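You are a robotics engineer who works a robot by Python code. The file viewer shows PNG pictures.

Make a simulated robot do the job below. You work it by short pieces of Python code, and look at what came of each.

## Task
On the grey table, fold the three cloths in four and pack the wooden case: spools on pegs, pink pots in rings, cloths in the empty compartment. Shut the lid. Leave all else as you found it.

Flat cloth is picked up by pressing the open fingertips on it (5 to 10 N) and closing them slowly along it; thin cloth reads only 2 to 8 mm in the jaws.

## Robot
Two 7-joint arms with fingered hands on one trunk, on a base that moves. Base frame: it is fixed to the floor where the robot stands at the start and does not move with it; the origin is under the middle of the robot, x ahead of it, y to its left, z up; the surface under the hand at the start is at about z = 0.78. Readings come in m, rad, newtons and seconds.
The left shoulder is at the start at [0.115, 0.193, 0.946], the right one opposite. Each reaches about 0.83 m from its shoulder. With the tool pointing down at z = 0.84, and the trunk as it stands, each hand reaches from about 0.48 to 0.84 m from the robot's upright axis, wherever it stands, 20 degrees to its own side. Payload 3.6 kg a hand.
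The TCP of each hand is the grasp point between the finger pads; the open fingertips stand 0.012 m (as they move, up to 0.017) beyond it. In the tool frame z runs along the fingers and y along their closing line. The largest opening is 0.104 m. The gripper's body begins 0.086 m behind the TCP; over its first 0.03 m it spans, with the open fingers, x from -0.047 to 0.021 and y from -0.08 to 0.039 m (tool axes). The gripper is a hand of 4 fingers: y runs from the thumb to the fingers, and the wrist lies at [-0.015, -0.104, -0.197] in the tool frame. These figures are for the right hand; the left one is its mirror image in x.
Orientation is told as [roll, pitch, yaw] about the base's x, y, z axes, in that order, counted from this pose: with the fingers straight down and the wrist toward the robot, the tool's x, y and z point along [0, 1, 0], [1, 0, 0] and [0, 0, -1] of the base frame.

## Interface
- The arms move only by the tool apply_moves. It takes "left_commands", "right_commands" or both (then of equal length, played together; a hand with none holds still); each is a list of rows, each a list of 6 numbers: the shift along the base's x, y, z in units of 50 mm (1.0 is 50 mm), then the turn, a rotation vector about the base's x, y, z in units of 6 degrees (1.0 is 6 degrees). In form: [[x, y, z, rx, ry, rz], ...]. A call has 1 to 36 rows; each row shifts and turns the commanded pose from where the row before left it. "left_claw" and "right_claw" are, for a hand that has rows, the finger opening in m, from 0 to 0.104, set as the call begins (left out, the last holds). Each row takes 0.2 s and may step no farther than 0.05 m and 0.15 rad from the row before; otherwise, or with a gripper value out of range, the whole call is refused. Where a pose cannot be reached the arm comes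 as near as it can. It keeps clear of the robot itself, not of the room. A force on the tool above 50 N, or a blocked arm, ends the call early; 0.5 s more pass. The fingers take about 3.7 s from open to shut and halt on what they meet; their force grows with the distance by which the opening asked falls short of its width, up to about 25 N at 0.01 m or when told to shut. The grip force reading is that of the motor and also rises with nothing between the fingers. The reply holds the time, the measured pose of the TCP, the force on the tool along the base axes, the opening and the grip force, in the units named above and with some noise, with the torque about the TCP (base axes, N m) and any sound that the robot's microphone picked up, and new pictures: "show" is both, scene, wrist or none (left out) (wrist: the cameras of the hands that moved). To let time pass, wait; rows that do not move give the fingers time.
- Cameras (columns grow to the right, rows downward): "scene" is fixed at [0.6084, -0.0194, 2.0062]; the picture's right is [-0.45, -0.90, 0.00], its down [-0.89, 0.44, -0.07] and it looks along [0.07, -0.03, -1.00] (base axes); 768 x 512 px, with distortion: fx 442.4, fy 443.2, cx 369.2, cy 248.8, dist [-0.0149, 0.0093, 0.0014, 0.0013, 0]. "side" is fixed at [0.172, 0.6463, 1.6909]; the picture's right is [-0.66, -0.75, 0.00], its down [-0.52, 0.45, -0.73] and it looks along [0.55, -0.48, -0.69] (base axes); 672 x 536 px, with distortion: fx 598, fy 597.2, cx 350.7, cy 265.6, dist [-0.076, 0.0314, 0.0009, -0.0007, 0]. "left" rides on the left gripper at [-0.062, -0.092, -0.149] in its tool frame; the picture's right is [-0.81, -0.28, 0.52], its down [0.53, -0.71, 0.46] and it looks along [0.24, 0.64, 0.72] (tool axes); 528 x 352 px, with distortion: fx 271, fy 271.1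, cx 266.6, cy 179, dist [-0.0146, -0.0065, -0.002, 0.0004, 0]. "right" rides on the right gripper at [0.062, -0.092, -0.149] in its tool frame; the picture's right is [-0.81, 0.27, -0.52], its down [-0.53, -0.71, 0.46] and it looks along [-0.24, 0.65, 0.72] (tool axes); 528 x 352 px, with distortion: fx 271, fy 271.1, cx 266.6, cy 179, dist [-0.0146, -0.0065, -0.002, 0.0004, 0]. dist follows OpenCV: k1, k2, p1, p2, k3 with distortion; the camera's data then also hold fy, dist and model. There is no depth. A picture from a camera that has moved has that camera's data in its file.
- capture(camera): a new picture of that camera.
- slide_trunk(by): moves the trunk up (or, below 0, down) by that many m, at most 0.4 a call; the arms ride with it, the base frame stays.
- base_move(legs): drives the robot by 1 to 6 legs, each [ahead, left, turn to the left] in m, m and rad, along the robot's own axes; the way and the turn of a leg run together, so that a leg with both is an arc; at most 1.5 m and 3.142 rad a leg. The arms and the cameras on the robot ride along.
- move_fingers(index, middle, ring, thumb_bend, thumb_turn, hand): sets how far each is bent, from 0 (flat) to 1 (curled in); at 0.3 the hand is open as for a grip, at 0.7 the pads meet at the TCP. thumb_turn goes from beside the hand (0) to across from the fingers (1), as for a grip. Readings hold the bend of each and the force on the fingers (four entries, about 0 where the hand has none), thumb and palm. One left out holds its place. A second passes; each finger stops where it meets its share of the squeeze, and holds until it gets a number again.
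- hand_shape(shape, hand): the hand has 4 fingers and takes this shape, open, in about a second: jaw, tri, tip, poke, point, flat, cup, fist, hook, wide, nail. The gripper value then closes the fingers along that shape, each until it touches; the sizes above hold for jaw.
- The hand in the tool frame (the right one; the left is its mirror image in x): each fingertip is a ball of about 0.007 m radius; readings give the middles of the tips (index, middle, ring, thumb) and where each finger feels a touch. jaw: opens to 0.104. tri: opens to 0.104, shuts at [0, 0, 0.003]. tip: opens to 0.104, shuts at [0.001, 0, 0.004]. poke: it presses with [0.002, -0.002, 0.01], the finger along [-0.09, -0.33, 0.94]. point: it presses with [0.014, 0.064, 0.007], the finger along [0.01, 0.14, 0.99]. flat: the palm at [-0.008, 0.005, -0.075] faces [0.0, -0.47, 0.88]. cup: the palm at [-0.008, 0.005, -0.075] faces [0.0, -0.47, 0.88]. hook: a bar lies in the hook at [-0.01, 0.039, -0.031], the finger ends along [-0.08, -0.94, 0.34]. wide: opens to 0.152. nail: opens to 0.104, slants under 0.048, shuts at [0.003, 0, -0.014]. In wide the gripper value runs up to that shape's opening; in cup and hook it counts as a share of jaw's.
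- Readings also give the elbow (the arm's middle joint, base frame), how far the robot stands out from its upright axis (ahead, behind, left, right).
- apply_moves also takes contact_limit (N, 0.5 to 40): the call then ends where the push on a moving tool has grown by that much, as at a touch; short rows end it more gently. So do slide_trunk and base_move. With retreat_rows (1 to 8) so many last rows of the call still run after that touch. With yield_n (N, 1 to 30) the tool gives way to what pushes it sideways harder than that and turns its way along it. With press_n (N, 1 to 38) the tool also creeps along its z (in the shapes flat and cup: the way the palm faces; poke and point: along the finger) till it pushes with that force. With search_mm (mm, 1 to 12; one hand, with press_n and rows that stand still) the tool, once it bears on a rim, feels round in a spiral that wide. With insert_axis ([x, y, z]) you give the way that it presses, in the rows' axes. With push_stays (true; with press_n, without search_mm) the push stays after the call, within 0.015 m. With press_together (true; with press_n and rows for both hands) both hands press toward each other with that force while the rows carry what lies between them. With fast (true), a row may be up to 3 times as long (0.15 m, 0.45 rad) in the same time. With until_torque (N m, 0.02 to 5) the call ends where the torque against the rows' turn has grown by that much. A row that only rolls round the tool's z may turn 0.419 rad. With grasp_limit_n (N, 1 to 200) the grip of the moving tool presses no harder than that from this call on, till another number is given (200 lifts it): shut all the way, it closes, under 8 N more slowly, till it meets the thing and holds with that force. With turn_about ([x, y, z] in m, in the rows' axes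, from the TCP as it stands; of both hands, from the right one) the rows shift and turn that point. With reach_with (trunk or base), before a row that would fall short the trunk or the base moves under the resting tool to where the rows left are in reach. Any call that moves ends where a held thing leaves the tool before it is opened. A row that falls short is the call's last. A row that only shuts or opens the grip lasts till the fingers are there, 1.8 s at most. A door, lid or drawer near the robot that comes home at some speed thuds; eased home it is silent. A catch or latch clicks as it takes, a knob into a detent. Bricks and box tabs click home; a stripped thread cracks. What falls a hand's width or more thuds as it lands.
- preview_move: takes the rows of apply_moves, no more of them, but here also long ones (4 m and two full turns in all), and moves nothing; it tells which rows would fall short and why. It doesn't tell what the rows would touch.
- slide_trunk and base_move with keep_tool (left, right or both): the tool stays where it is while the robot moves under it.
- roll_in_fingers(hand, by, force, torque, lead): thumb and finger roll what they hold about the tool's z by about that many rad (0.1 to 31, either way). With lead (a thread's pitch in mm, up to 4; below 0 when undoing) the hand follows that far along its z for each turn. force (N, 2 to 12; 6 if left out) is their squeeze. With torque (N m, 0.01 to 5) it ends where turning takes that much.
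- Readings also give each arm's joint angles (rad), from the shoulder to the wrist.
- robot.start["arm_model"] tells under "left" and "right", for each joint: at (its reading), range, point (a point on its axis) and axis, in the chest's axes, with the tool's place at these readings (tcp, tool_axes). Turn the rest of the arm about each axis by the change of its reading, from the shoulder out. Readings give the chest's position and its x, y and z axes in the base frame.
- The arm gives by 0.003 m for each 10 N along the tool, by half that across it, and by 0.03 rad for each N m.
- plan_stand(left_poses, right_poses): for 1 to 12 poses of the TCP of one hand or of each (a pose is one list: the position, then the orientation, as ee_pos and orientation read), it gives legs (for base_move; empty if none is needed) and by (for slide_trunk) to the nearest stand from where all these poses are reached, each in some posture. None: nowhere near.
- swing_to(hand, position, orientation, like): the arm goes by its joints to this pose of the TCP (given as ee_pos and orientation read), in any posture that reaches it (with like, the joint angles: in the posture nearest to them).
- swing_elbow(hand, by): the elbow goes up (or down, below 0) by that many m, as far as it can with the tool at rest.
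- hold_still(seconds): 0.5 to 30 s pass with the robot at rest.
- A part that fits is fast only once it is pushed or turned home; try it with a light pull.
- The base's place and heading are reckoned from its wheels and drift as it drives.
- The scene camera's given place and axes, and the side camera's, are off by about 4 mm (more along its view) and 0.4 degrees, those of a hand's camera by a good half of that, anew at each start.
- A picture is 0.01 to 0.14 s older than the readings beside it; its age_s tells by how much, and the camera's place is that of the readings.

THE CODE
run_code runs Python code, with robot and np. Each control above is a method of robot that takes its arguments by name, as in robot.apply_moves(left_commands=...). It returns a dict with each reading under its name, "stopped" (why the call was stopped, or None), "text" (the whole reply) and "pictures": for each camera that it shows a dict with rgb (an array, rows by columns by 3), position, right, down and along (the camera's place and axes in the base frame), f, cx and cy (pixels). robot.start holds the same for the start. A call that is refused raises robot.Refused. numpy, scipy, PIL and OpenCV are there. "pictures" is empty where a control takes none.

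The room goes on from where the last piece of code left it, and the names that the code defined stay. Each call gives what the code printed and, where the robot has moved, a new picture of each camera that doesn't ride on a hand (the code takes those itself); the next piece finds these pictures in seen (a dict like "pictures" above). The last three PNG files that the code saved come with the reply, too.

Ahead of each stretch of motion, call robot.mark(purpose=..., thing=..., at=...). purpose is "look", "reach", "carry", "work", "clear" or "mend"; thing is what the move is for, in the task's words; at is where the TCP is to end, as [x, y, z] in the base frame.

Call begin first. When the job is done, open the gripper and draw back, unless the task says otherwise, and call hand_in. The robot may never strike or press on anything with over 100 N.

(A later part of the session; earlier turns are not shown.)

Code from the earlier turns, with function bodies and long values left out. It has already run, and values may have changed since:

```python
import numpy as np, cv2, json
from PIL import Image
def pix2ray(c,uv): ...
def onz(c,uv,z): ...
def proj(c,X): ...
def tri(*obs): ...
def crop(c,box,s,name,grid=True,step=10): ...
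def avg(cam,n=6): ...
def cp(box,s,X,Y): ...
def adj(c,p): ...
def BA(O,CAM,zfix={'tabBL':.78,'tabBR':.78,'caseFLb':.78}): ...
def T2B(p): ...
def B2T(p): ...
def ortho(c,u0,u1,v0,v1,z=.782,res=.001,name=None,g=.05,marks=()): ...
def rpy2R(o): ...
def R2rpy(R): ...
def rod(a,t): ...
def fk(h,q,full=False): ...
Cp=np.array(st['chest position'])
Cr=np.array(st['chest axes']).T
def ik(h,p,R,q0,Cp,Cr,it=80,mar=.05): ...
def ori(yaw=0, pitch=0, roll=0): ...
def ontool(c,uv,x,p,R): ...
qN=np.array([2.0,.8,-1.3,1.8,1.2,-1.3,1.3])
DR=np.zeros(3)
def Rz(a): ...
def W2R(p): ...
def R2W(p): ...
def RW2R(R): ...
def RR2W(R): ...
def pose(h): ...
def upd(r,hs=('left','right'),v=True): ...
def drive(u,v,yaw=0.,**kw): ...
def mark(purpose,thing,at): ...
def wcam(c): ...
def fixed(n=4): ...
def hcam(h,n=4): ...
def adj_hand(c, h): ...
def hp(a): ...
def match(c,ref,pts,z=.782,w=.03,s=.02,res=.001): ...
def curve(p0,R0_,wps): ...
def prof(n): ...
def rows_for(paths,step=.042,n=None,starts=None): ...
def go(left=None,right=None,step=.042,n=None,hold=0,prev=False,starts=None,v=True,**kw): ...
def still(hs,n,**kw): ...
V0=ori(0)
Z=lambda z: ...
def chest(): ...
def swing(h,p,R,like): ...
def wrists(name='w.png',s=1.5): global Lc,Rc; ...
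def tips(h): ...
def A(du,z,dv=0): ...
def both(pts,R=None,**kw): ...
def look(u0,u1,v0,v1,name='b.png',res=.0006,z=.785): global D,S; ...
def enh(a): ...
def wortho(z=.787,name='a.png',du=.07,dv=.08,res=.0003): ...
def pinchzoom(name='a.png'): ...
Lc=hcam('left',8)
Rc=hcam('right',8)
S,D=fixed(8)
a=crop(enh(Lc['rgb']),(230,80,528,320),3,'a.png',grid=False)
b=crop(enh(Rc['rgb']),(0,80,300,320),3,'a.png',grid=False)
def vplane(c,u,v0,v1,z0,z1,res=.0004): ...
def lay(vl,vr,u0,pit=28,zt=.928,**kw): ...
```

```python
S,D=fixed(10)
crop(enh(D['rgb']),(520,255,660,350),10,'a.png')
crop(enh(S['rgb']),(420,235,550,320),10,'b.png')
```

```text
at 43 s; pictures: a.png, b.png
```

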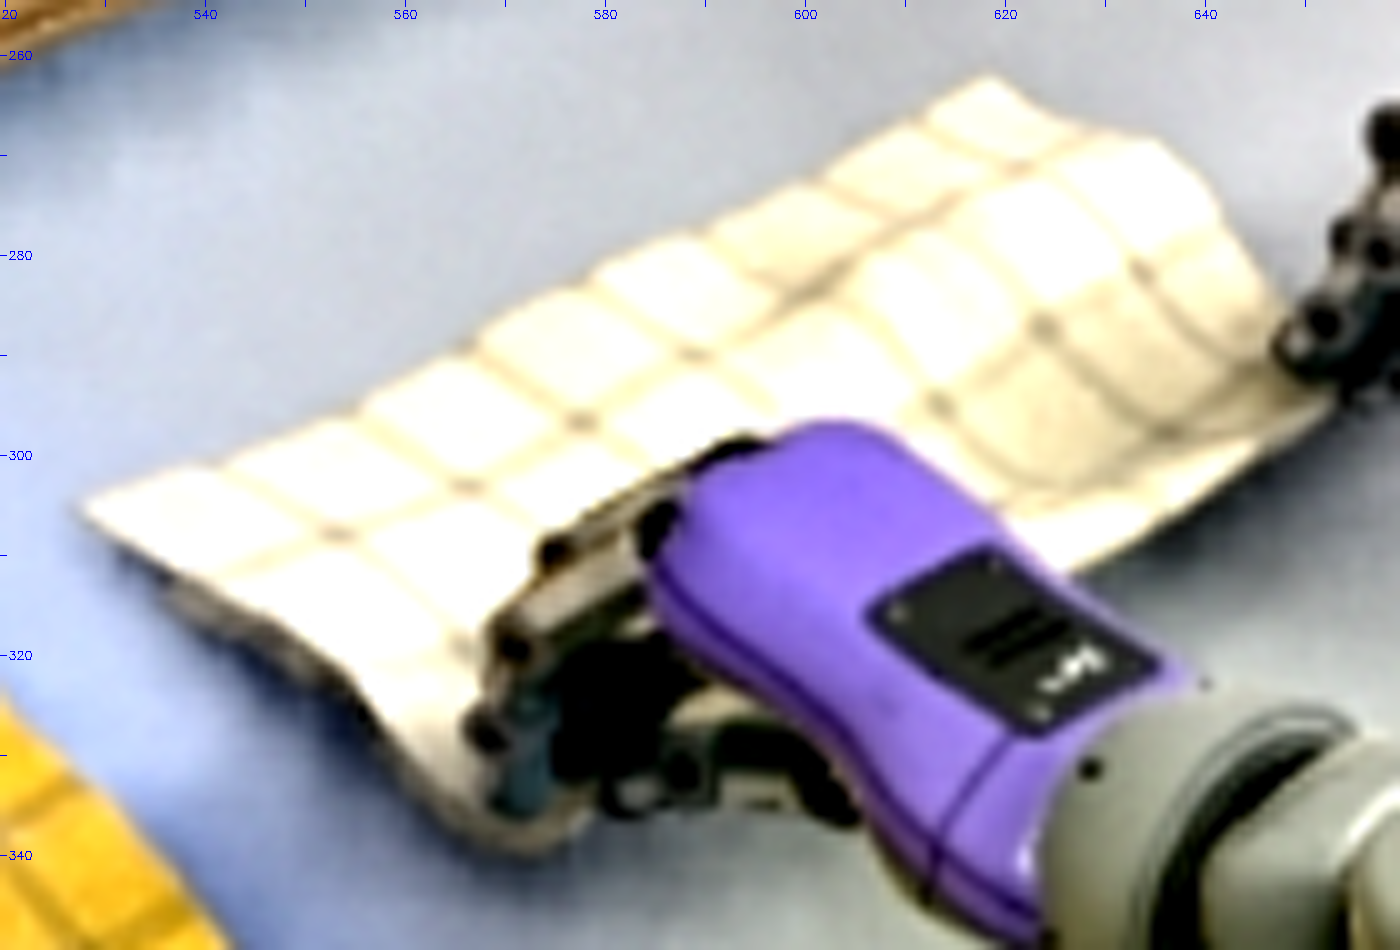

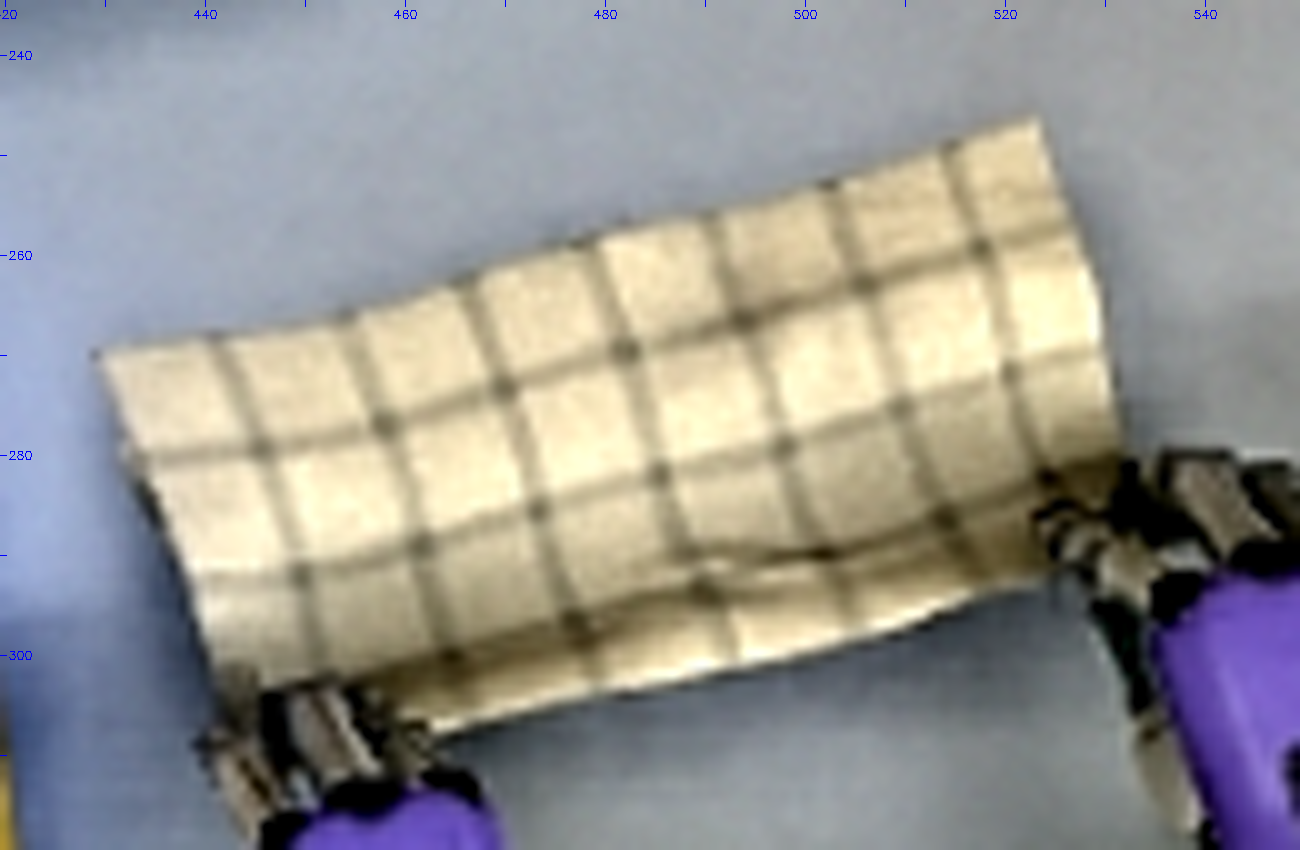

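```python
mark('work','beige cloth',[.415,-.09,.812])
r=go(left=[([.415,-.09,.813],ori(0,24))],right=[([.415,-.3015,.813],ori(0,24))],step=.014)
wrists();look(.35,.65,-.38,-.02,res=.0005)
crop(enh(D['rgb']),(532,265,672,375),8,'a.png')
```

```text
t 44.5 stopped None
  left [ 0.4155 -0.0894  0.8137] [  0.2 -24.2   0.1] F [-0.3 -1.4 -0.8] w 0.0 g 25.0 ff [0.1, 0.1, 0.0, 0.0, 0.0, 0.1] q [ 2.21  0.84 -1.47  2.37  0.5  -1.57  1.49]
  right [ 0.415  -0.3015  0.8138] [ -0.1 -24.1   0.1] F [ 0.2  1.3 -0.4] w 0.0 g 25.2 ff [0.0, 0.0, 0.1, 0.0, 0.0, 0.0] q [ 2.56  0.82 -1.85  2.37 -2.57  1.44 -1.44]
  extra {"left joints allow a turn about the tool's z of": [4.363, -1.396], "right joints allow a turn about the tool's z of": [5.061, -1.047]}
at 45 s; pictures: scene, side, w.png, b.png, a.png
```

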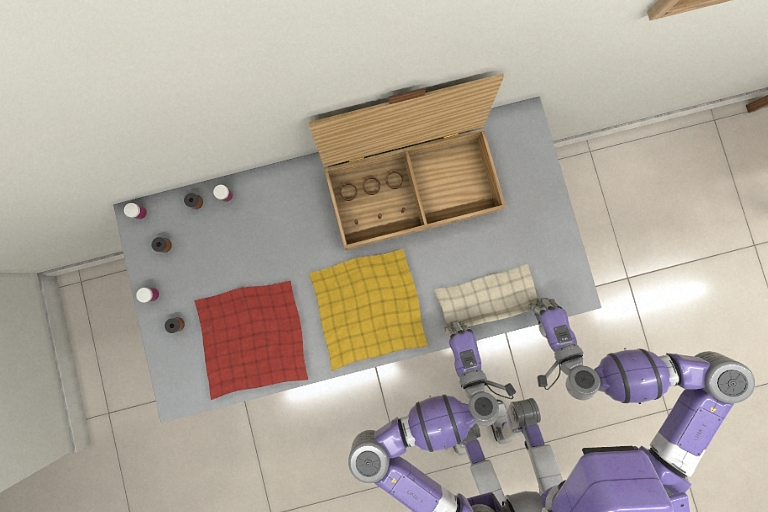

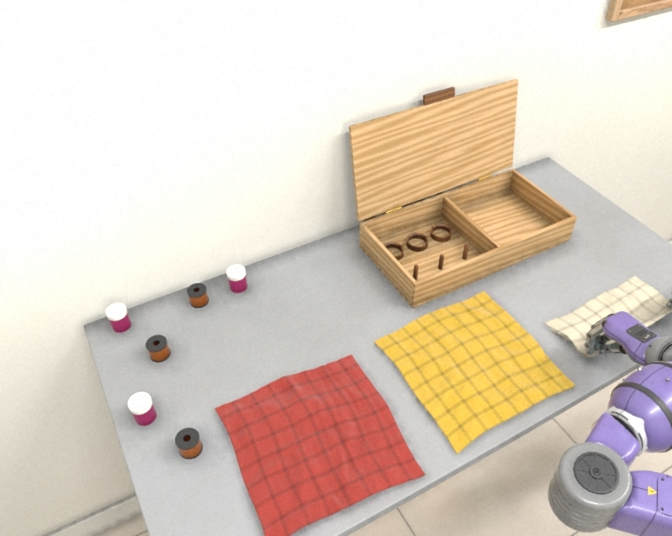

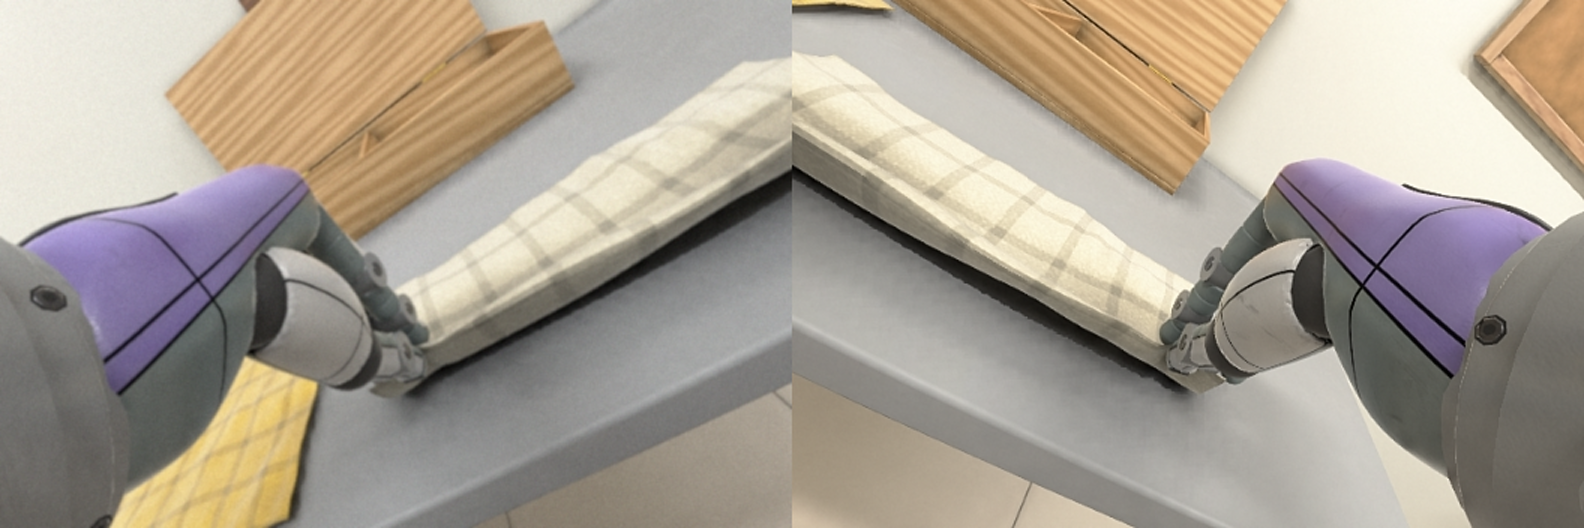

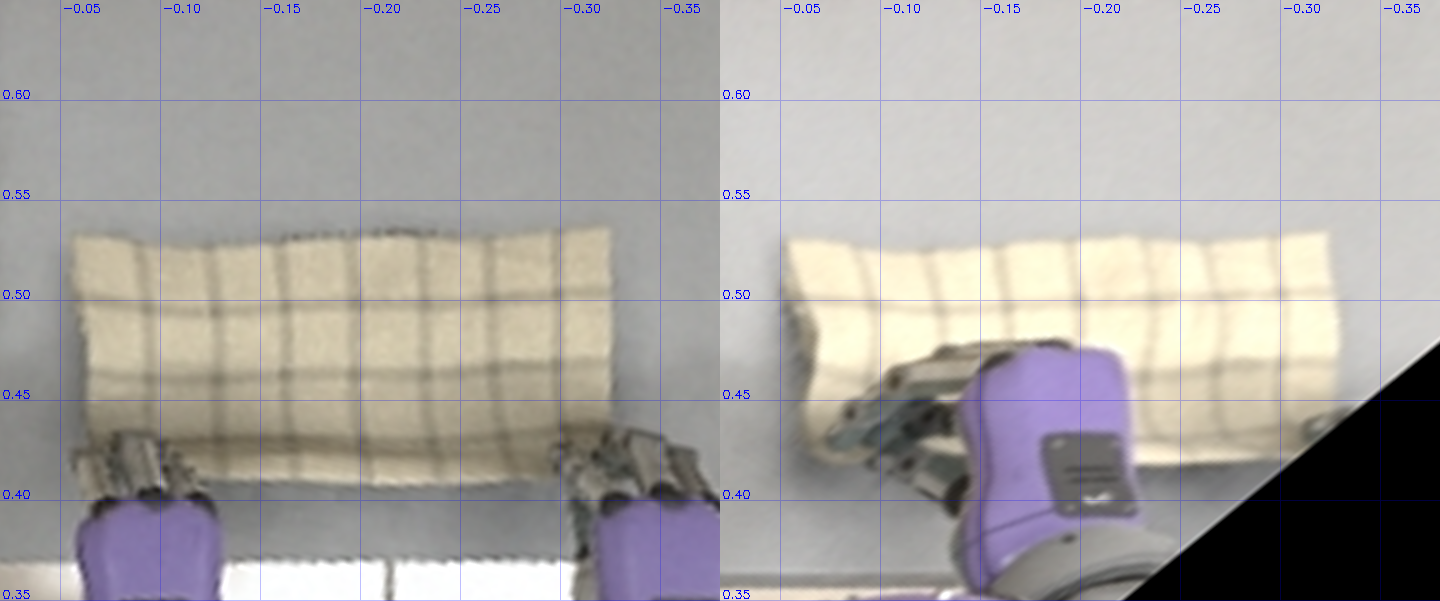

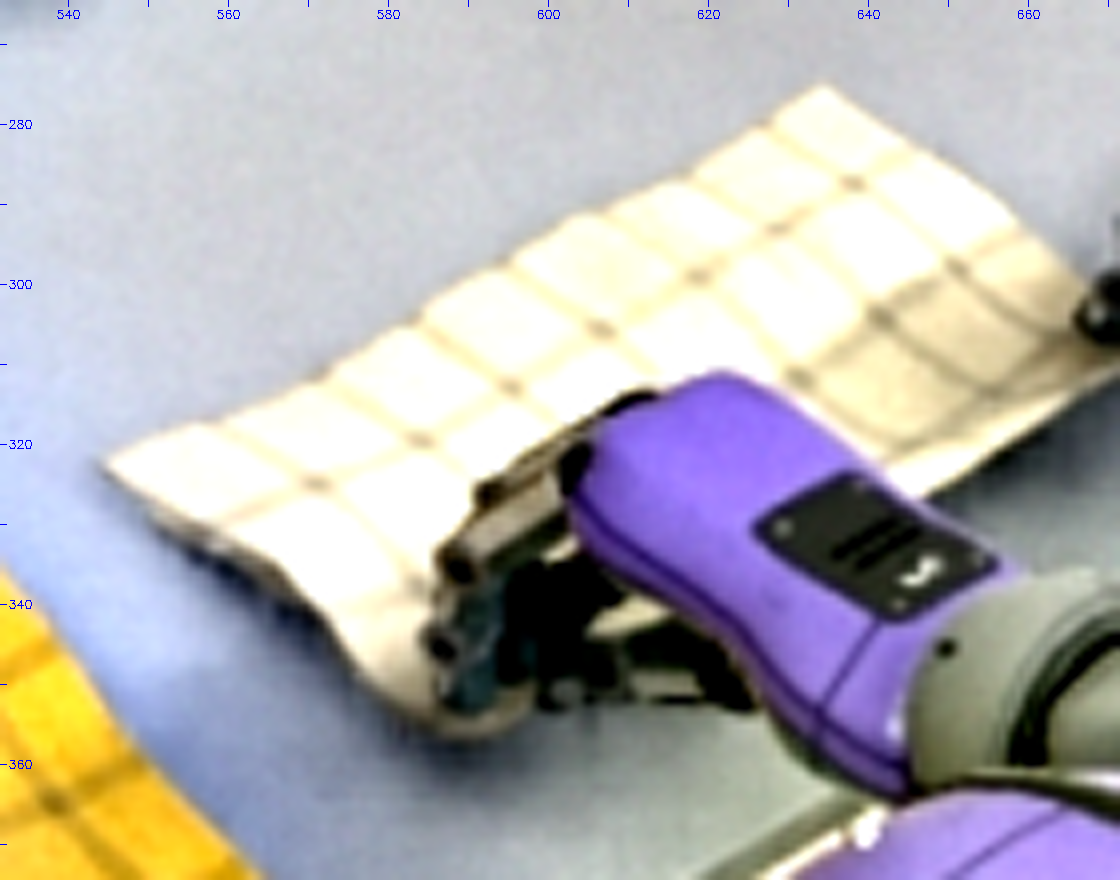

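```python
mark('clear','beige cloth',[.41,-.07,.9])
r=go(left=[([.408,-.09,.815],ori(0,24))],right=[([.408,-.3015,.815],ori(0,24))],n=3,left_claw=.045,right_claw=.045,v=False)
r=go(left=[([.405,-.088,.84],ori(-5,20)),([.41,-.07,.90],ori(-25,10))],right=[([.405,-.303,.84],ori(0,20)),([.42,-.33,.93],ori(0,15))],step=.04)
wrists();look(.35,.65,-.38,-.02,res=.0005)
```

```text
t 47.3 stopped None
  left [ 0.4095 -0.0703  0.9002] [  4.6  -9.3 -25.4] F [-0.2 -0.2 -0.3] w 0.0454 g 0.0 ff [0.0, 0.0, 0.0, 0.0, 0.1, 0.1] q [ 2.44  0.95 -1.3   2.12  1.26 -1.32  0.74]
  right [ 0.4191 -0.3298  0.9297] [ -0.  -15.    0.1] F [ 0.1  0.  -0.3] w 0.0439 g 0.1 ff [0.0, 0.0, 0.1, 0.0, 0.0, 0.0] q [ 2.64  0.88 -1.46  2.15 -2.03  1.5  -1.87]
  extra {"left joints allow a turn about the tool's z of": [3.316, -2.443], "right joints allow a turn about the tool's z of": [5.236, -0.698]}
at 47 s; pictures: scene, side, w.png, b.png
```

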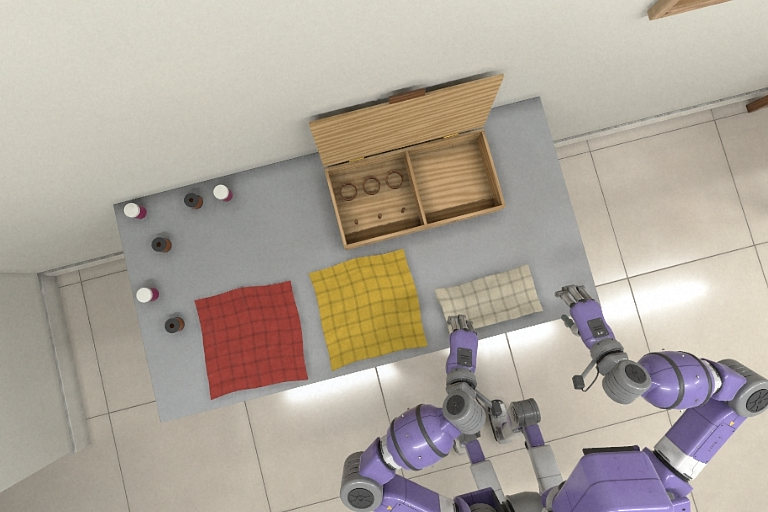

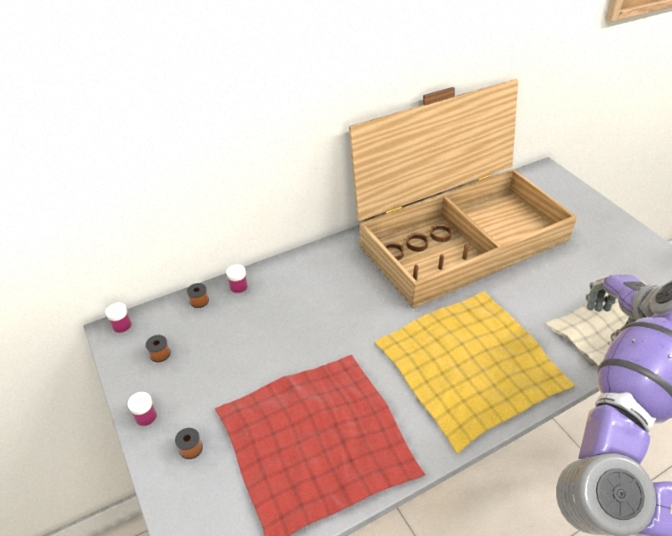

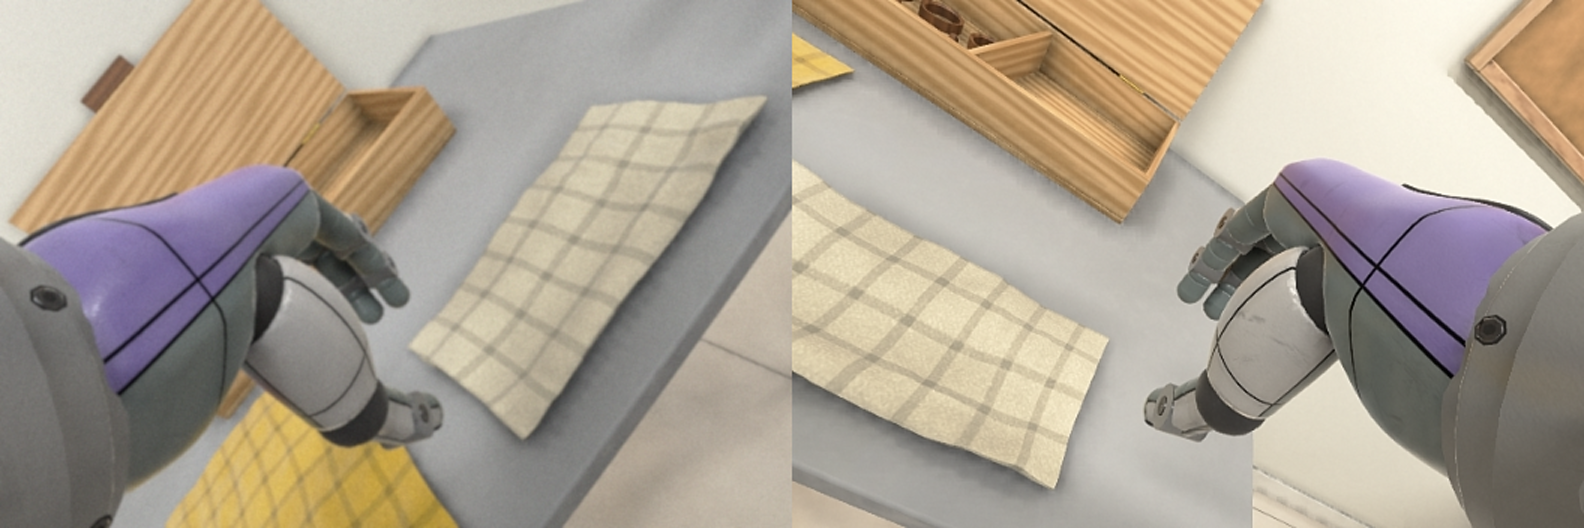

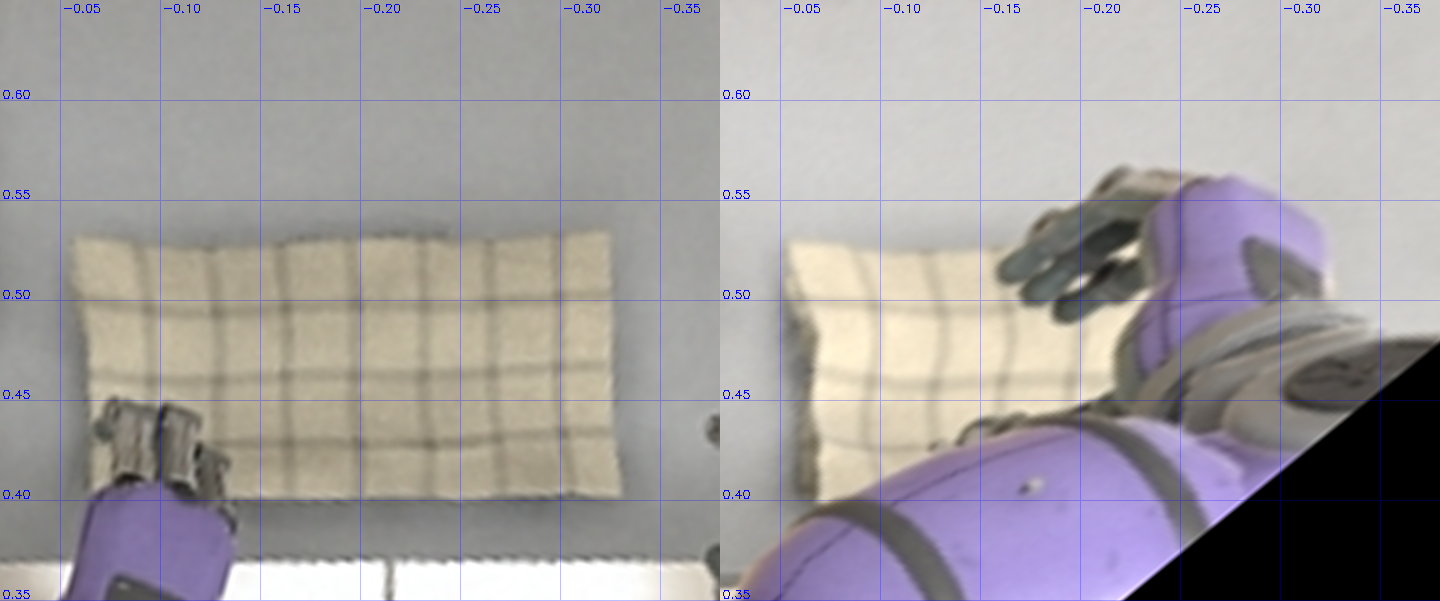

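```python
def can(h,p,R,base=None,q0=None):
    q0=qN if q0 is None else q0
    if base is None: return ik(h,W2R(p),RW2R(R),q0,*chest())
    return ik(h,np.array(p)-[base[0],base[1],0],R,q0,Cp,Cr)
qY=np.array([2.1,.78,-1.14,1.63,1.89,-1.4,-.73])
for pit in(0,12,25):
  for z,roll in((.795,0),(.95,0),(.815,28),(.815,-28)):
    print('pitch',pit,'z',z,'roll',roll)
    for dv in(-.2,-.1,0,.1,.2):
        ok=[u for u in np.arange(.36,.86,.02) if can('left',[u,dv,z],ori(-90,pit,roll),(0,0),qY)[1]<.001]
        print('   dv',dv,(round(min(ok),2),round(max(ok),2)) if ok else None,end='')
    print()
```

```text
pitch 0 z 0.795 roll 0
   dv -0.2 (np.float64(0.36), np.float64(0.62))   dv -0.1 (np.float64(0.36), np.float64(0.66))   dv 0 (np.float64(0.36), np.float64(0.68))   dv 0.1 (np.float64(0.36), np.float64(0.7))   dv 0.2 (np.float64(0.36), np.float64(0.68))
pitch 0 z 0.95 roll 0
   dv -0.2 (np.float64(0.36), np.float64(0.58))   dv -0.1 (np.float64(0.36), np.float64(0.62))   dv 0 (np.float64(0.36), np.float64(0.66))   dv 0.1 (np.float64(0.36), np.float64(0.66))   dv 0.2 (np.float64(0.36), np.float64(0.64))
pitch 0 z 0.815 roll 28
   dv -0.2 (np.float64(0.36), np.float64(0.5))   dv -0.1 (np.float64(0.36), np.float64(0.6))   dv 0 (np.float64(0.36), np.float64(0.66))   dv 0.1 (np.float64(0.36), np.float64(0.68))   dv 0.2 (np.float64(0.36), np.float64(0.68))
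pitch 0 z 0.815 roll -28
   dv -0.2 (np.float64(0.36), np.float64(0.66))   dv -0.1 (np.float64(0.36), np.float64(0.68))   dv 0 (np.float64(0.36), np.float64(0.7))   dv 0.1 (np.float64(0.36), np.float64(0.68))   dv 0.2 (np.float64(0.36), np.float64(0.66))
pitch 12 z 0.795 roll 0
   dv -0.2 (np.float64(0.36), np.float64(0.66))   dv -0.1 (np.float64(0.36), np.float64(0.7))   dv 0 (np.float64(0.38), np.float64(0.72))   dv 0.1 (np.float64(0.4), np.float64(0.74))   dv 0.2 (np.float64(0.38), np.float64(0.72))
pitch 12 z 0.95 roll 0
   dv -0.2 (np.float64(0.36), np.float64(0.62))   dv -0.1 (np.float64(0.36), np.float64(0.66))   dv 0 (np.float64(0.36), np.float64(0.7))   dv 0.1 (np.float64(0.36), np.float64(0.7))   dv 0.2 (np.float64(0.36), np.float64(0.7))
pitch 12 z 0.815 roll 28
   dv -0.2 (np.float64(0.36), np.float64(0.54))   dv -0.1 (np.float64(0.36), np.float64(0.66))   dv 0 (np.float64(0.36), np.float64(0.7))   dv 0.1 (np.float64(0.38), np.float64(0.72))   dv 0.2 (np.float64(0.38), np.float64(0.72))
pitch 12 z 0.815 roll -28
   dv -0.2 (np.float64(0.36), np.float64(0.7))   dv -0.1 (np.float64(0.38), np.float64(0.72))   dv 0 (np.float64(0.4), np.float64(0.74))   dv 0.1 (np.float64(0.38), np.float64(0.72))   dv 0.2 (np.float64(0.36), np.float64(0.7))
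pitch 25 z 0.795 roll 0
   dv -0.2 (np.float64(0.36), np.float64(0.7))   dv -0.1 (np.float64(0.36), np.float64(0.74))   dv 0 (np.float64(0.44), np.float64(0.78))   dv 0.1 (np.float64(0.44), np.float64(0.78))   dv 0.2 (np.float64(0.42), np.float64(0.76))
pitch 25 z 0.95 roll 0
   dv -0.2 (np.float64(0.36), np.float64(0.66))   dv -0.1 (np.float64(0.36), np.float64(0.72))   dv 0 (np.float64(0.36), np.float64(0.74))   dv 0.1 (np.float64(0.36), np.float64(0.74))   dv 0.2 (np.float64(0.36), np.float64(0.74))
pitch 25 z 0.815 roll 28
   dv -0.2 (np.float64(0.36), np.float64(0.6))   dv -0.1 (np.float64(0.36), np.float64(0.7))   dv 0 (np.float64(0.36), np.float64(0.74))   dv 0.1 (np.float64(0.42), np.float64(0.76))   dv 0.2 (np.float64(0.44), np.float64(0.78))
pitch 25 z 0.815 roll -28
   dv -0.2 (np.float64(0.36), np.float64(0.74))   dv -0.1 (np.float64(0.42), np.float64(0.76))   dv 0 (np.float64(0.44), np.float64(0.78))   dv 0.1 (np.float64(0.44), np.float64(0.78))   dv 0.2 (np.float64(0.36), np.float64(0.74))
at 47 s; pictures: none, as the robot has not moved
```

```python
mark('reach','beige cloth',[.505,-.197,.80])
r=drive(-.05,-.195)
Lc=hcam('left');Rc=hcam('right');S,D=fixed(4)
print(match(Lc,S,[(.47,-.15),(.47,-.25),(.45,-.2)],z=.787,s=.012).round(4))
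print(match(Rc,S,[(.5,-.1),(.5,-.2)],z=.787,s=.012,w=.02).round(4))
try:
    r=swing('right',[.51,-.27,.89],ori(75,0),qY)
except robot.Refused as e: print('refused',e)
```

```text
t 48.7 stopped None
  left [ 0.51   -0.0668  0.8996] [  4.5  -9.1 -25.2] F [ 0.1 -0.4 -0.4] w 0.0454 g 0.1 ff [0.0, 0.0, 0.0, 0.0, 0.1, 0.0] q [ 2.44  0.95 -1.29  2.11  1.26 -1.32  0.74]
  right [ 0.5203 -0.3264  0.93  ] [ -0.  -15.    0.2] F [ 0.  -0.2 -0.3] w 0.0439 g 0.0 ff [0.0, 0.1, 0.0, 0.0, 0.1, 0.0] q [ 2.64  0.88 -1.46  2.15 -2.03  1.5  -1.87]
base [-0.048  -0.1955  0.    ] 0.4
[[ 0.47   -0.15   -0.0018 -0.0003  0.833 ]
 [ 0.47   -0.25   -0.012  -0.012   0.1209]
 [ 0.45   -0.2    -0.0029 -0.0002  0.2079]]
[[ 0.5    -0.1     0.007  -0.012   0.1453]
 [ 0.5    -0.2     0.012  -0.001   0.2268]]
ik [ 2.29  0.71 -1.13  1.65  1.83 -1.41 -0.33] 7.716324618041354e-06
t 54.1 stopped None
  right [ 0.5108 -0.27    0.89  ] [ 0.1  0.2 75. ] F [ 0.1 -0.2 -0.1] w 0.0439 g 0.0 ff [0.0, 0.1, 0.0, 0.0, 0.0, 0.0] q [ 2.28  0.7  -1.11  1.64  1.82 -1.42 -0.32]
at 54 s; pictures: scene, side
```

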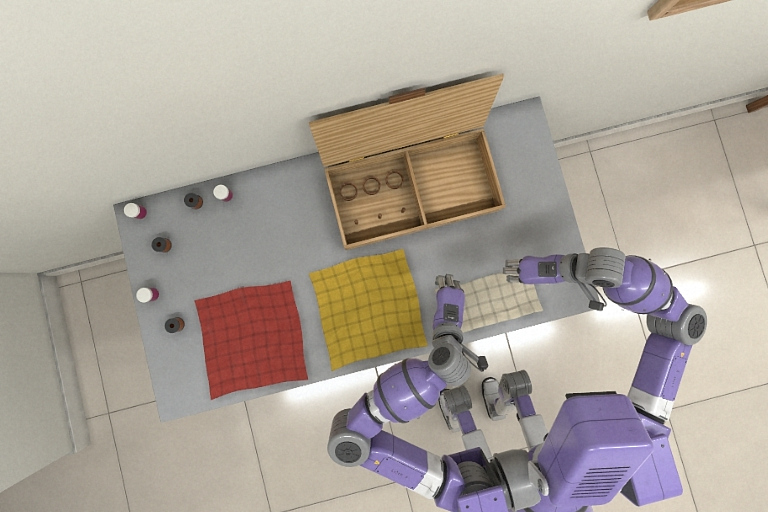

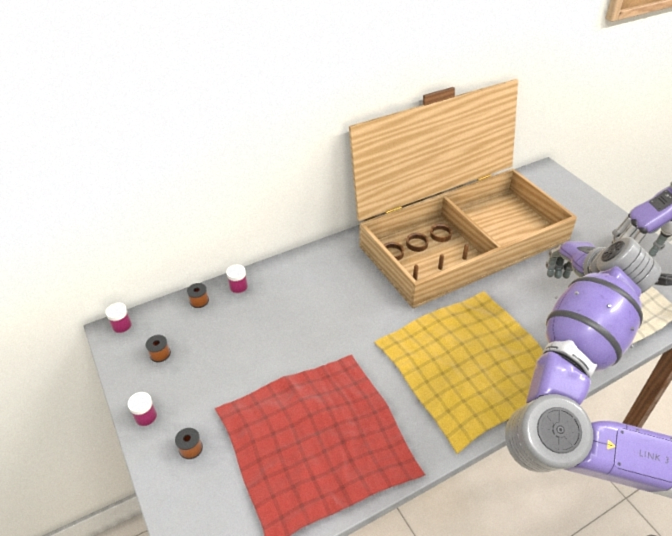

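```python
Rc=hcam('right');S,D=fixed(4)
print(match(Rc,S,[(.46,-.2),(.46,-.27),(.44,-.25)],z=.787,s=.012,w=.025).round(4))
Image.fromarray(np.hstack([ortho(c,.36,.6,-.36,-.03,res=.0005,z=.787) for c in(S,Rc)])).save('a.png')
RL=ori(-90,10);RRt=ori(90,0)
pl=np.array([.414,-.197,0]);pr=np.array([.506,-.197,0])
r=go(left=[([.425,-.15,.86],ori(-70,10)),(pl+Z(.812),RL)],right=[([.508,-.21,.85],ori(88,0)),(pr+Z(.812),RRt)],prev=True)
```

```text
[[ 0.46   -0.2    -0.0043 -0.002   0.87  ]
 [ 0.46   -0.27   -0.0037  0.001   0.7858]
 [ 0.44   -0.25   -0.0035 -0.0006  0.9267]]
11 every row is in reach
left fingertips at the last pose, as now bent (base frame): [[0.351, -0.305, 0.807], [0.367, -0.308, 0.81], [0.383, -0.312, 0.816], [0.369, -0.246, 0.809]]
right fingertips at the last pose, as now bent (base frame): [[0.452, -0.265, 0.808], [0.469, -0.268, 0.808], [0.485, -0.271, 0.812], [0.446, -0.326, 0.809]]
at 54 s; pictures: scene, side, a.png
```

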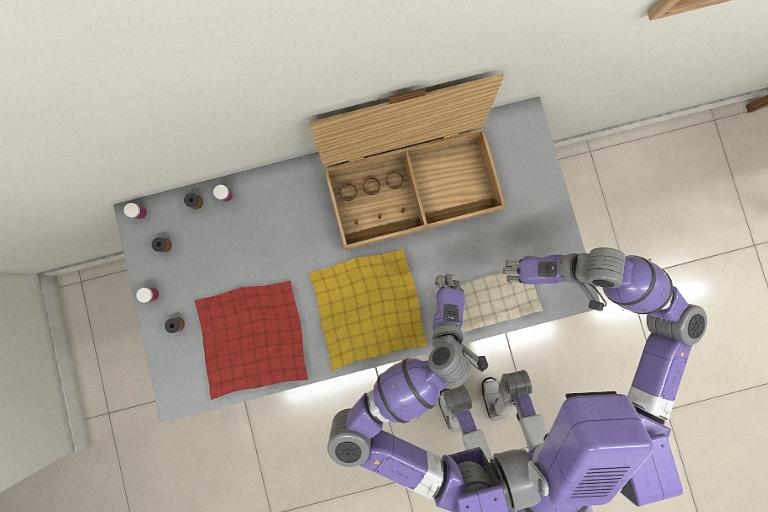

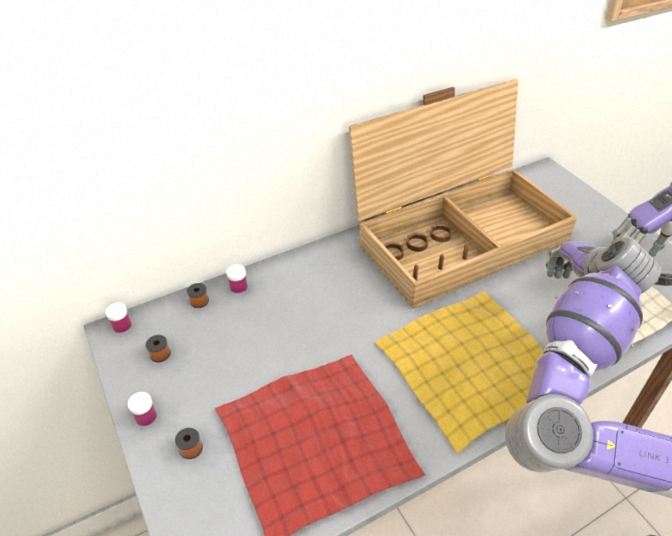

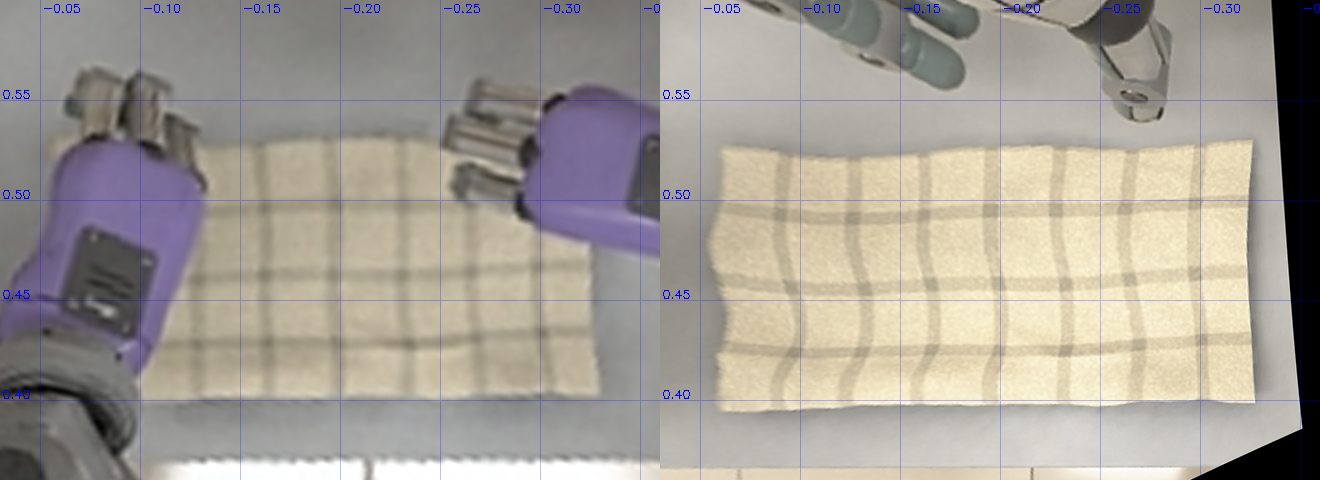

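```python
DR[0]-=.004
Rc=hcam('right',8);S,D=fixed(10)
def hmap(c1,c2,us,vs,zs=np.arange(.778,.812,.001),w=.016,res=.001):
    u0,u1,v0,v1=min(us)-.04,max(us)+.04,min(vs)-.04,max(vs)+.04;sc=[]
    for z in zs:
        a=hp(ortho(c1,u0,u1,v0,v1,z=z,res=res,g=0));b=hp(ortho(c2,u0,u1,v0,v1,z=z,res=res,g=0));s=w/res/1.5
        G=lambda x:cv2.GaussianBlur(x,(0,0),s)
        n=G(a*b)/np.sqrt(G(a*a)*G(b*b)+1e-12)
        sc.append([[n[int(round((u1-u)/res)),int(round((v1-v)/res))] for v in vs] for u in us])
    sc=np.array(sc);return ((zs[sc.argmax(0)]-.78)*1000).round().astype(int),sc.max(0).round(1)
H,Q=hmap(S,Rc,[.52,.505,.49,.475,.46,.445,.43,.415],[-.13,-.163,-.197,-.232,-.266,-.30],w=.01)
print(H);print(Q)
crop(enh(Rc['rgb']),(0,60,330,352),4,'a.png',grid=False)
```

```text
[[ 5  5  7  8  5 -2]
 [ 9  7  9 12  1 -2]
 [ 8  8 10 12  9 -2]
 [ 6  8  8  8 11 10]
 [ 4  4  4  5  8  8]
 [ 3  2  3  4  5  6]
 [ 5  5  6  9  6  8]
 [11 12 11 10  9 12]]
[[0.5 0.9 1.  0.9 0.3 0.6]
 [0.5 0.9 1.  1.  0.4 0.2]
 [0.7 1.  1.  1.  0.4 0.1]
 [0.6 0.8 0.9 0.9 0.9 0.6]
 [0.8 0.9 1.  1.  1.  0.9]
 [0.9 1.  1.  0.9 1.  1. ]
 [0.9 0.9 0.9 1.  1.  1. ]
 [0.9 0.9 0.9 0.9 0.9 0.9]]
at 54 s; pictures: a.png
```

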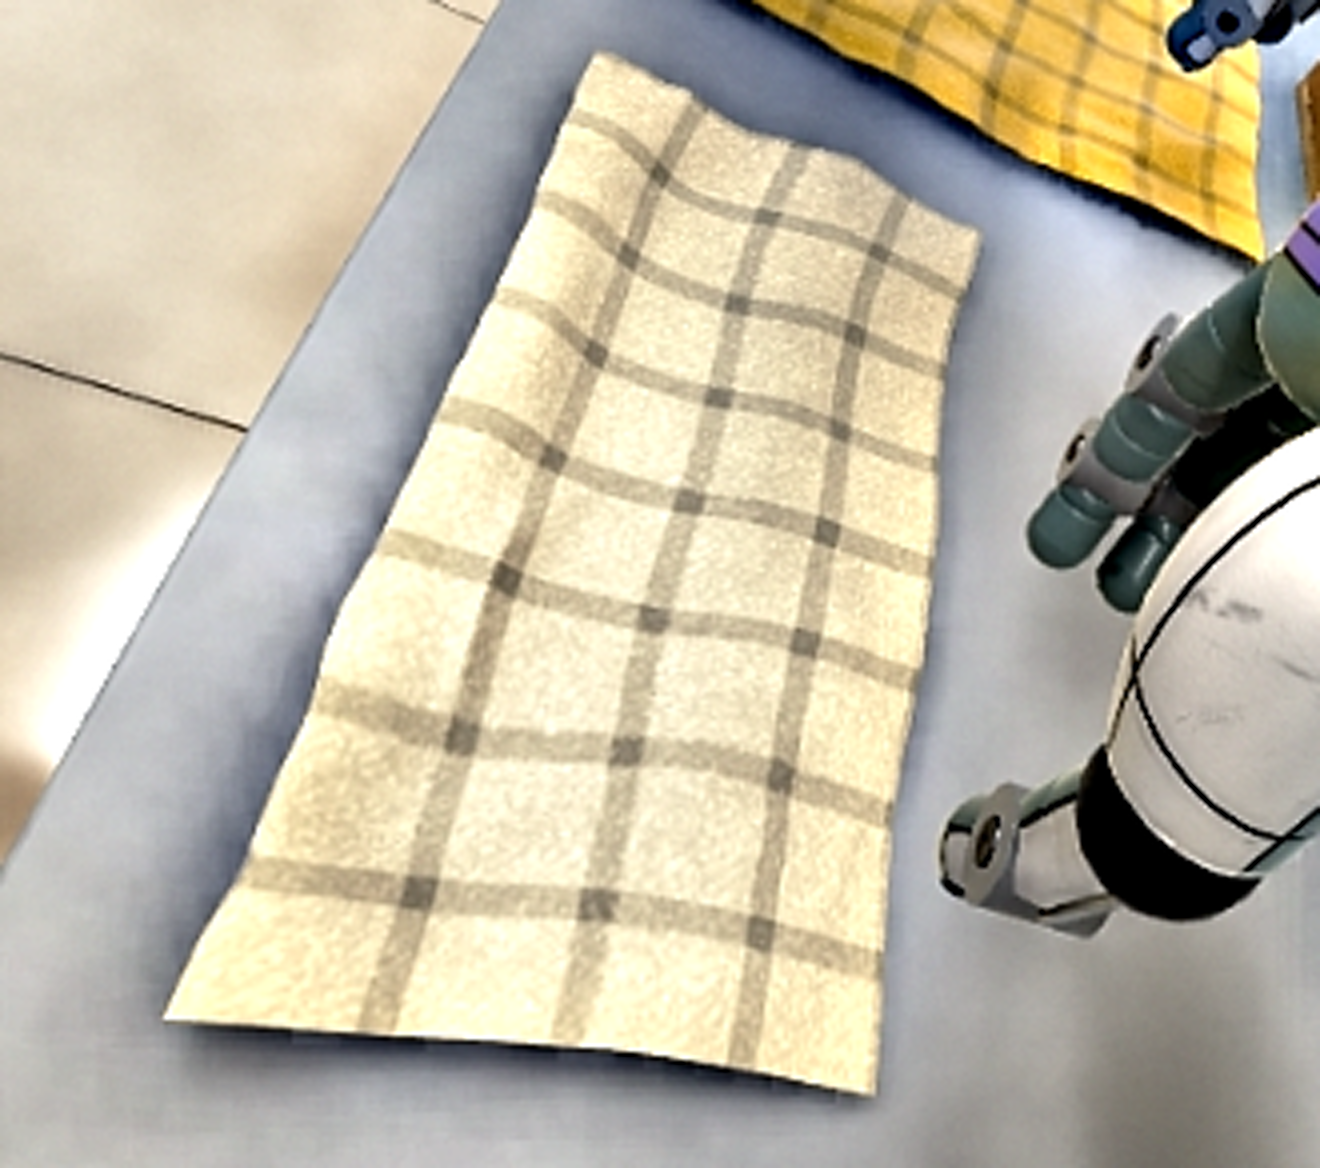

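```python
def oriH(yaw,pitch): return Rz(np.radians(yaw))@ori(0,pitch)   # lean in the hand's own closing plane
for yw in(15,22,30):
    print(yw,[round(can('left',[.405,-.09,z],oriH(-yw,5))[1],4) for z in(.795,.83)],can('left',[.405,-.09,.795],oriH(-yw,5))[0].round(2),
      [round(can('left',[u,-.09,.813],oriH(-yw,-12))[1],4) for u in(.6,.62,.64)])
```

```text
15 [np.float64(0.0235), np.float64(0.0166)] [ 1.95  0.86 -1.01  2.46  1.01 -1.67  1.14] [np.float64(0.0), np.float64(0.0), np.float64(0.0)]
22 [np.float64(0.02), np.float64(0.0133)] [ 1.97  0.94 -1.04  2.46  1.07 -1.52  1.01] [np.float64(0.0), np.float64(0.0), np.float64(0.0002)]
30 [np.float64(0.0136), np.float64(0.0072)] [ 2.01  1.03 -1.1   2.46  1.14 -1.36  0.87] [np.float64(0.0002), np.float64(0.0), np.float64(0.0)]
at 54 s; pictures: none, as the robot has not moved
```

```python
def PZ(p,R): return W2R(p).tolist()+R2rpy(RW2R(R)).tolist()
for yw in(10,25):
    print(robot.plan_stand(left_poses=[PZ([.405,-.09,.795],oriH(-yw,6)),PZ([.62,-.09,.813],oriH(-yw,-12))],right_poses=[PZ([.405,-.3,.795],oriH(yw,6)),PZ([.62,-.3,.813],oriH(yw,-12))])['text'])
for yw,pt in((25,5),(35,3)):
    go(left=[([.42,-.085,.85],oriH(-yw,pt)),([.405,-.09,.795],oriH(-yw,pt))],right=[([.42,-.295,.85],oriH(yw,pt)),([.405,-.3,.795],oriH(yw,pt))],prev=True)
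for uv in([441,392],[492,378],[456,400],[515,382]): print(B2T(onz(S,uv,0.03)).round(2),B2T(onz(S,uv,0.45)).round(2))
```

```text
legs: [[0.075, 0.0, 0.0]]
by: 0.2
legs: [[0.075, 0.0, 0.0]]
by: 0.2
10 left hand would fall short: row 9 (row 9: joint 4 at its end (1 is at the shoulder); short by 0.015 m and 0.0 rad; the last pose is in reach with the trunk moved by 0.05 m; with reach_with the robot looks for a place from which the rows are in reach)
right hand would fall short: row 9, 10 (row 9: joint 4 at its end (1 is at the shoulder); short by 0.01 m and 0.0 rad; the last pose is in reach with the trunk moved by 0.05 m; with reach_with the robot looks for a place from which the rows are in reach)
left fingertips at the last pose, as now bent (base frame): [[0.392, -0.192, 0.793], [0.402, -0.178, 0.793], [0.412, -0.165, 0.796], [0.347, -0.151, 0.789]]
right fingertips at the last pose, as now bent (base frame): [[0.356, -0.362, 0.794], [0.36, -0.378, 0.794], [0.363, -0.394, 0.798], [0.298, -0.381, 0.789]]
9 every row is in reach
left fingertips at the last pose, as now bent (base frame): [[0.388, -0.195, 0.792], [0.4, -0.183, 0.792], [0.412, -0.172, 0.795], [0.35, -0.147, 0.79]]
right fingertips at the last pose, as now bent (base frame): [[0.354, -0.357, 0.793], [0.36, -0.372, 0.793], [0.366, -0.387, 0.797], [0.3, -0.386, 0.79]]
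[ 0.05 -0.07  0.03] [ 0.17 -0.03  0.45]
[ 0.05 -0.3   0.03] [ 0.17 -0.22  0.45]
[-0.   -0.13  0.03] [ 0.13 -0.08  0.45]
[ 0.01 -0.4   0.03] [ 0.14 -0.29  0.45]
at 54 s; pictures: scene, side
```

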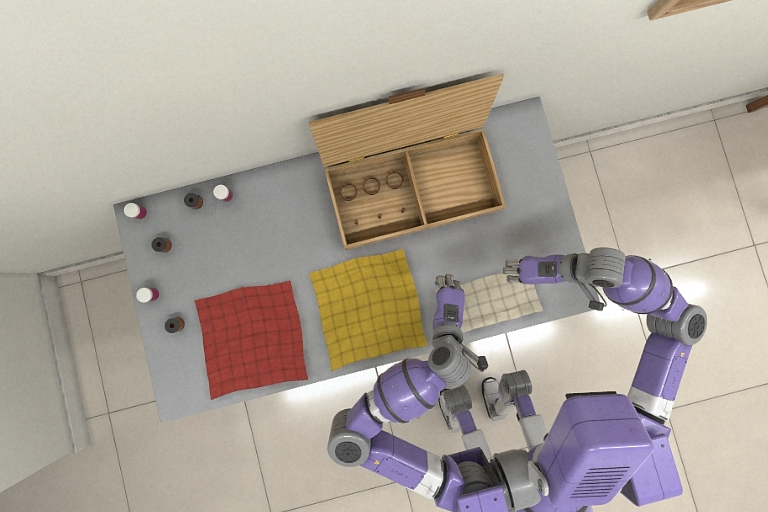

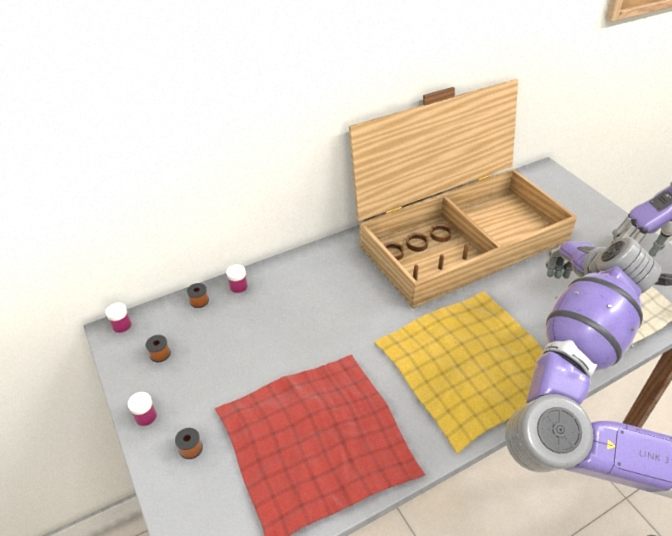

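```python
RL=oriH(-35,3.5);RRt=oriH(35,3.5)
pl=np.array([.405,-.09,0]);pr=np.array([.408,-.303,0])
mark('mend','beige cloth',pl+Z(.795))
r=go(left=[([.42,-.087,.85],RL),pl+Z(.808)],right=[([.425,-.297,.85],oriH(42,3)),(pr+Z(.808),RRt)],left_claw=.024,right_claw=.024)
wrists();wortho();print(tips('left').round(3),tips('right').round(3))
```

```text
t 56.2 stopped None
  left [ 0.4049 -0.0902  0.8079] [ -0.   -3.6 -35. ] F [-0.2 -0.2  0.1] w 0.0229 g 0.0 ff [0.0, 0.0, 0.1, 0.1, 0.0, 0.0] q [ 2.26  1.09 -1.33  2.48  1.24 -1.22  0.84]
  right [ 0.4071 -0.3031  0.8076] [-0.1 -3.6 34.9] F [-0.4  0.  -0.2] w 0.0227 g 0.1 ff [0.0, 0.0, 0.1, 0.1, 0.0, 0.0] q [ 2.12  1.1  -1.18  2.48  1.23 -1.27  0.79]
  extra {"left joints allow a turn about the tool's z of": [3.84, -0.175], "right joints allow a turn about the tool's z of": [0.175, -3.84]}
[[ 0.417 -0.105  0.805]
 [ 0.428 -0.093  0.805]
 [ 0.438 -0.079  0.809]
 [ 0.389 -0.079  0.803]] [[ 0.42  -0.287  0.805]
 [ 0.428 -0.302  0.805]
 [ 0.439 -0.314  0.809]
 [ 0.391 -0.315  0.803]]
at 56 s; pictures: scene, side, w.png, a.png
```

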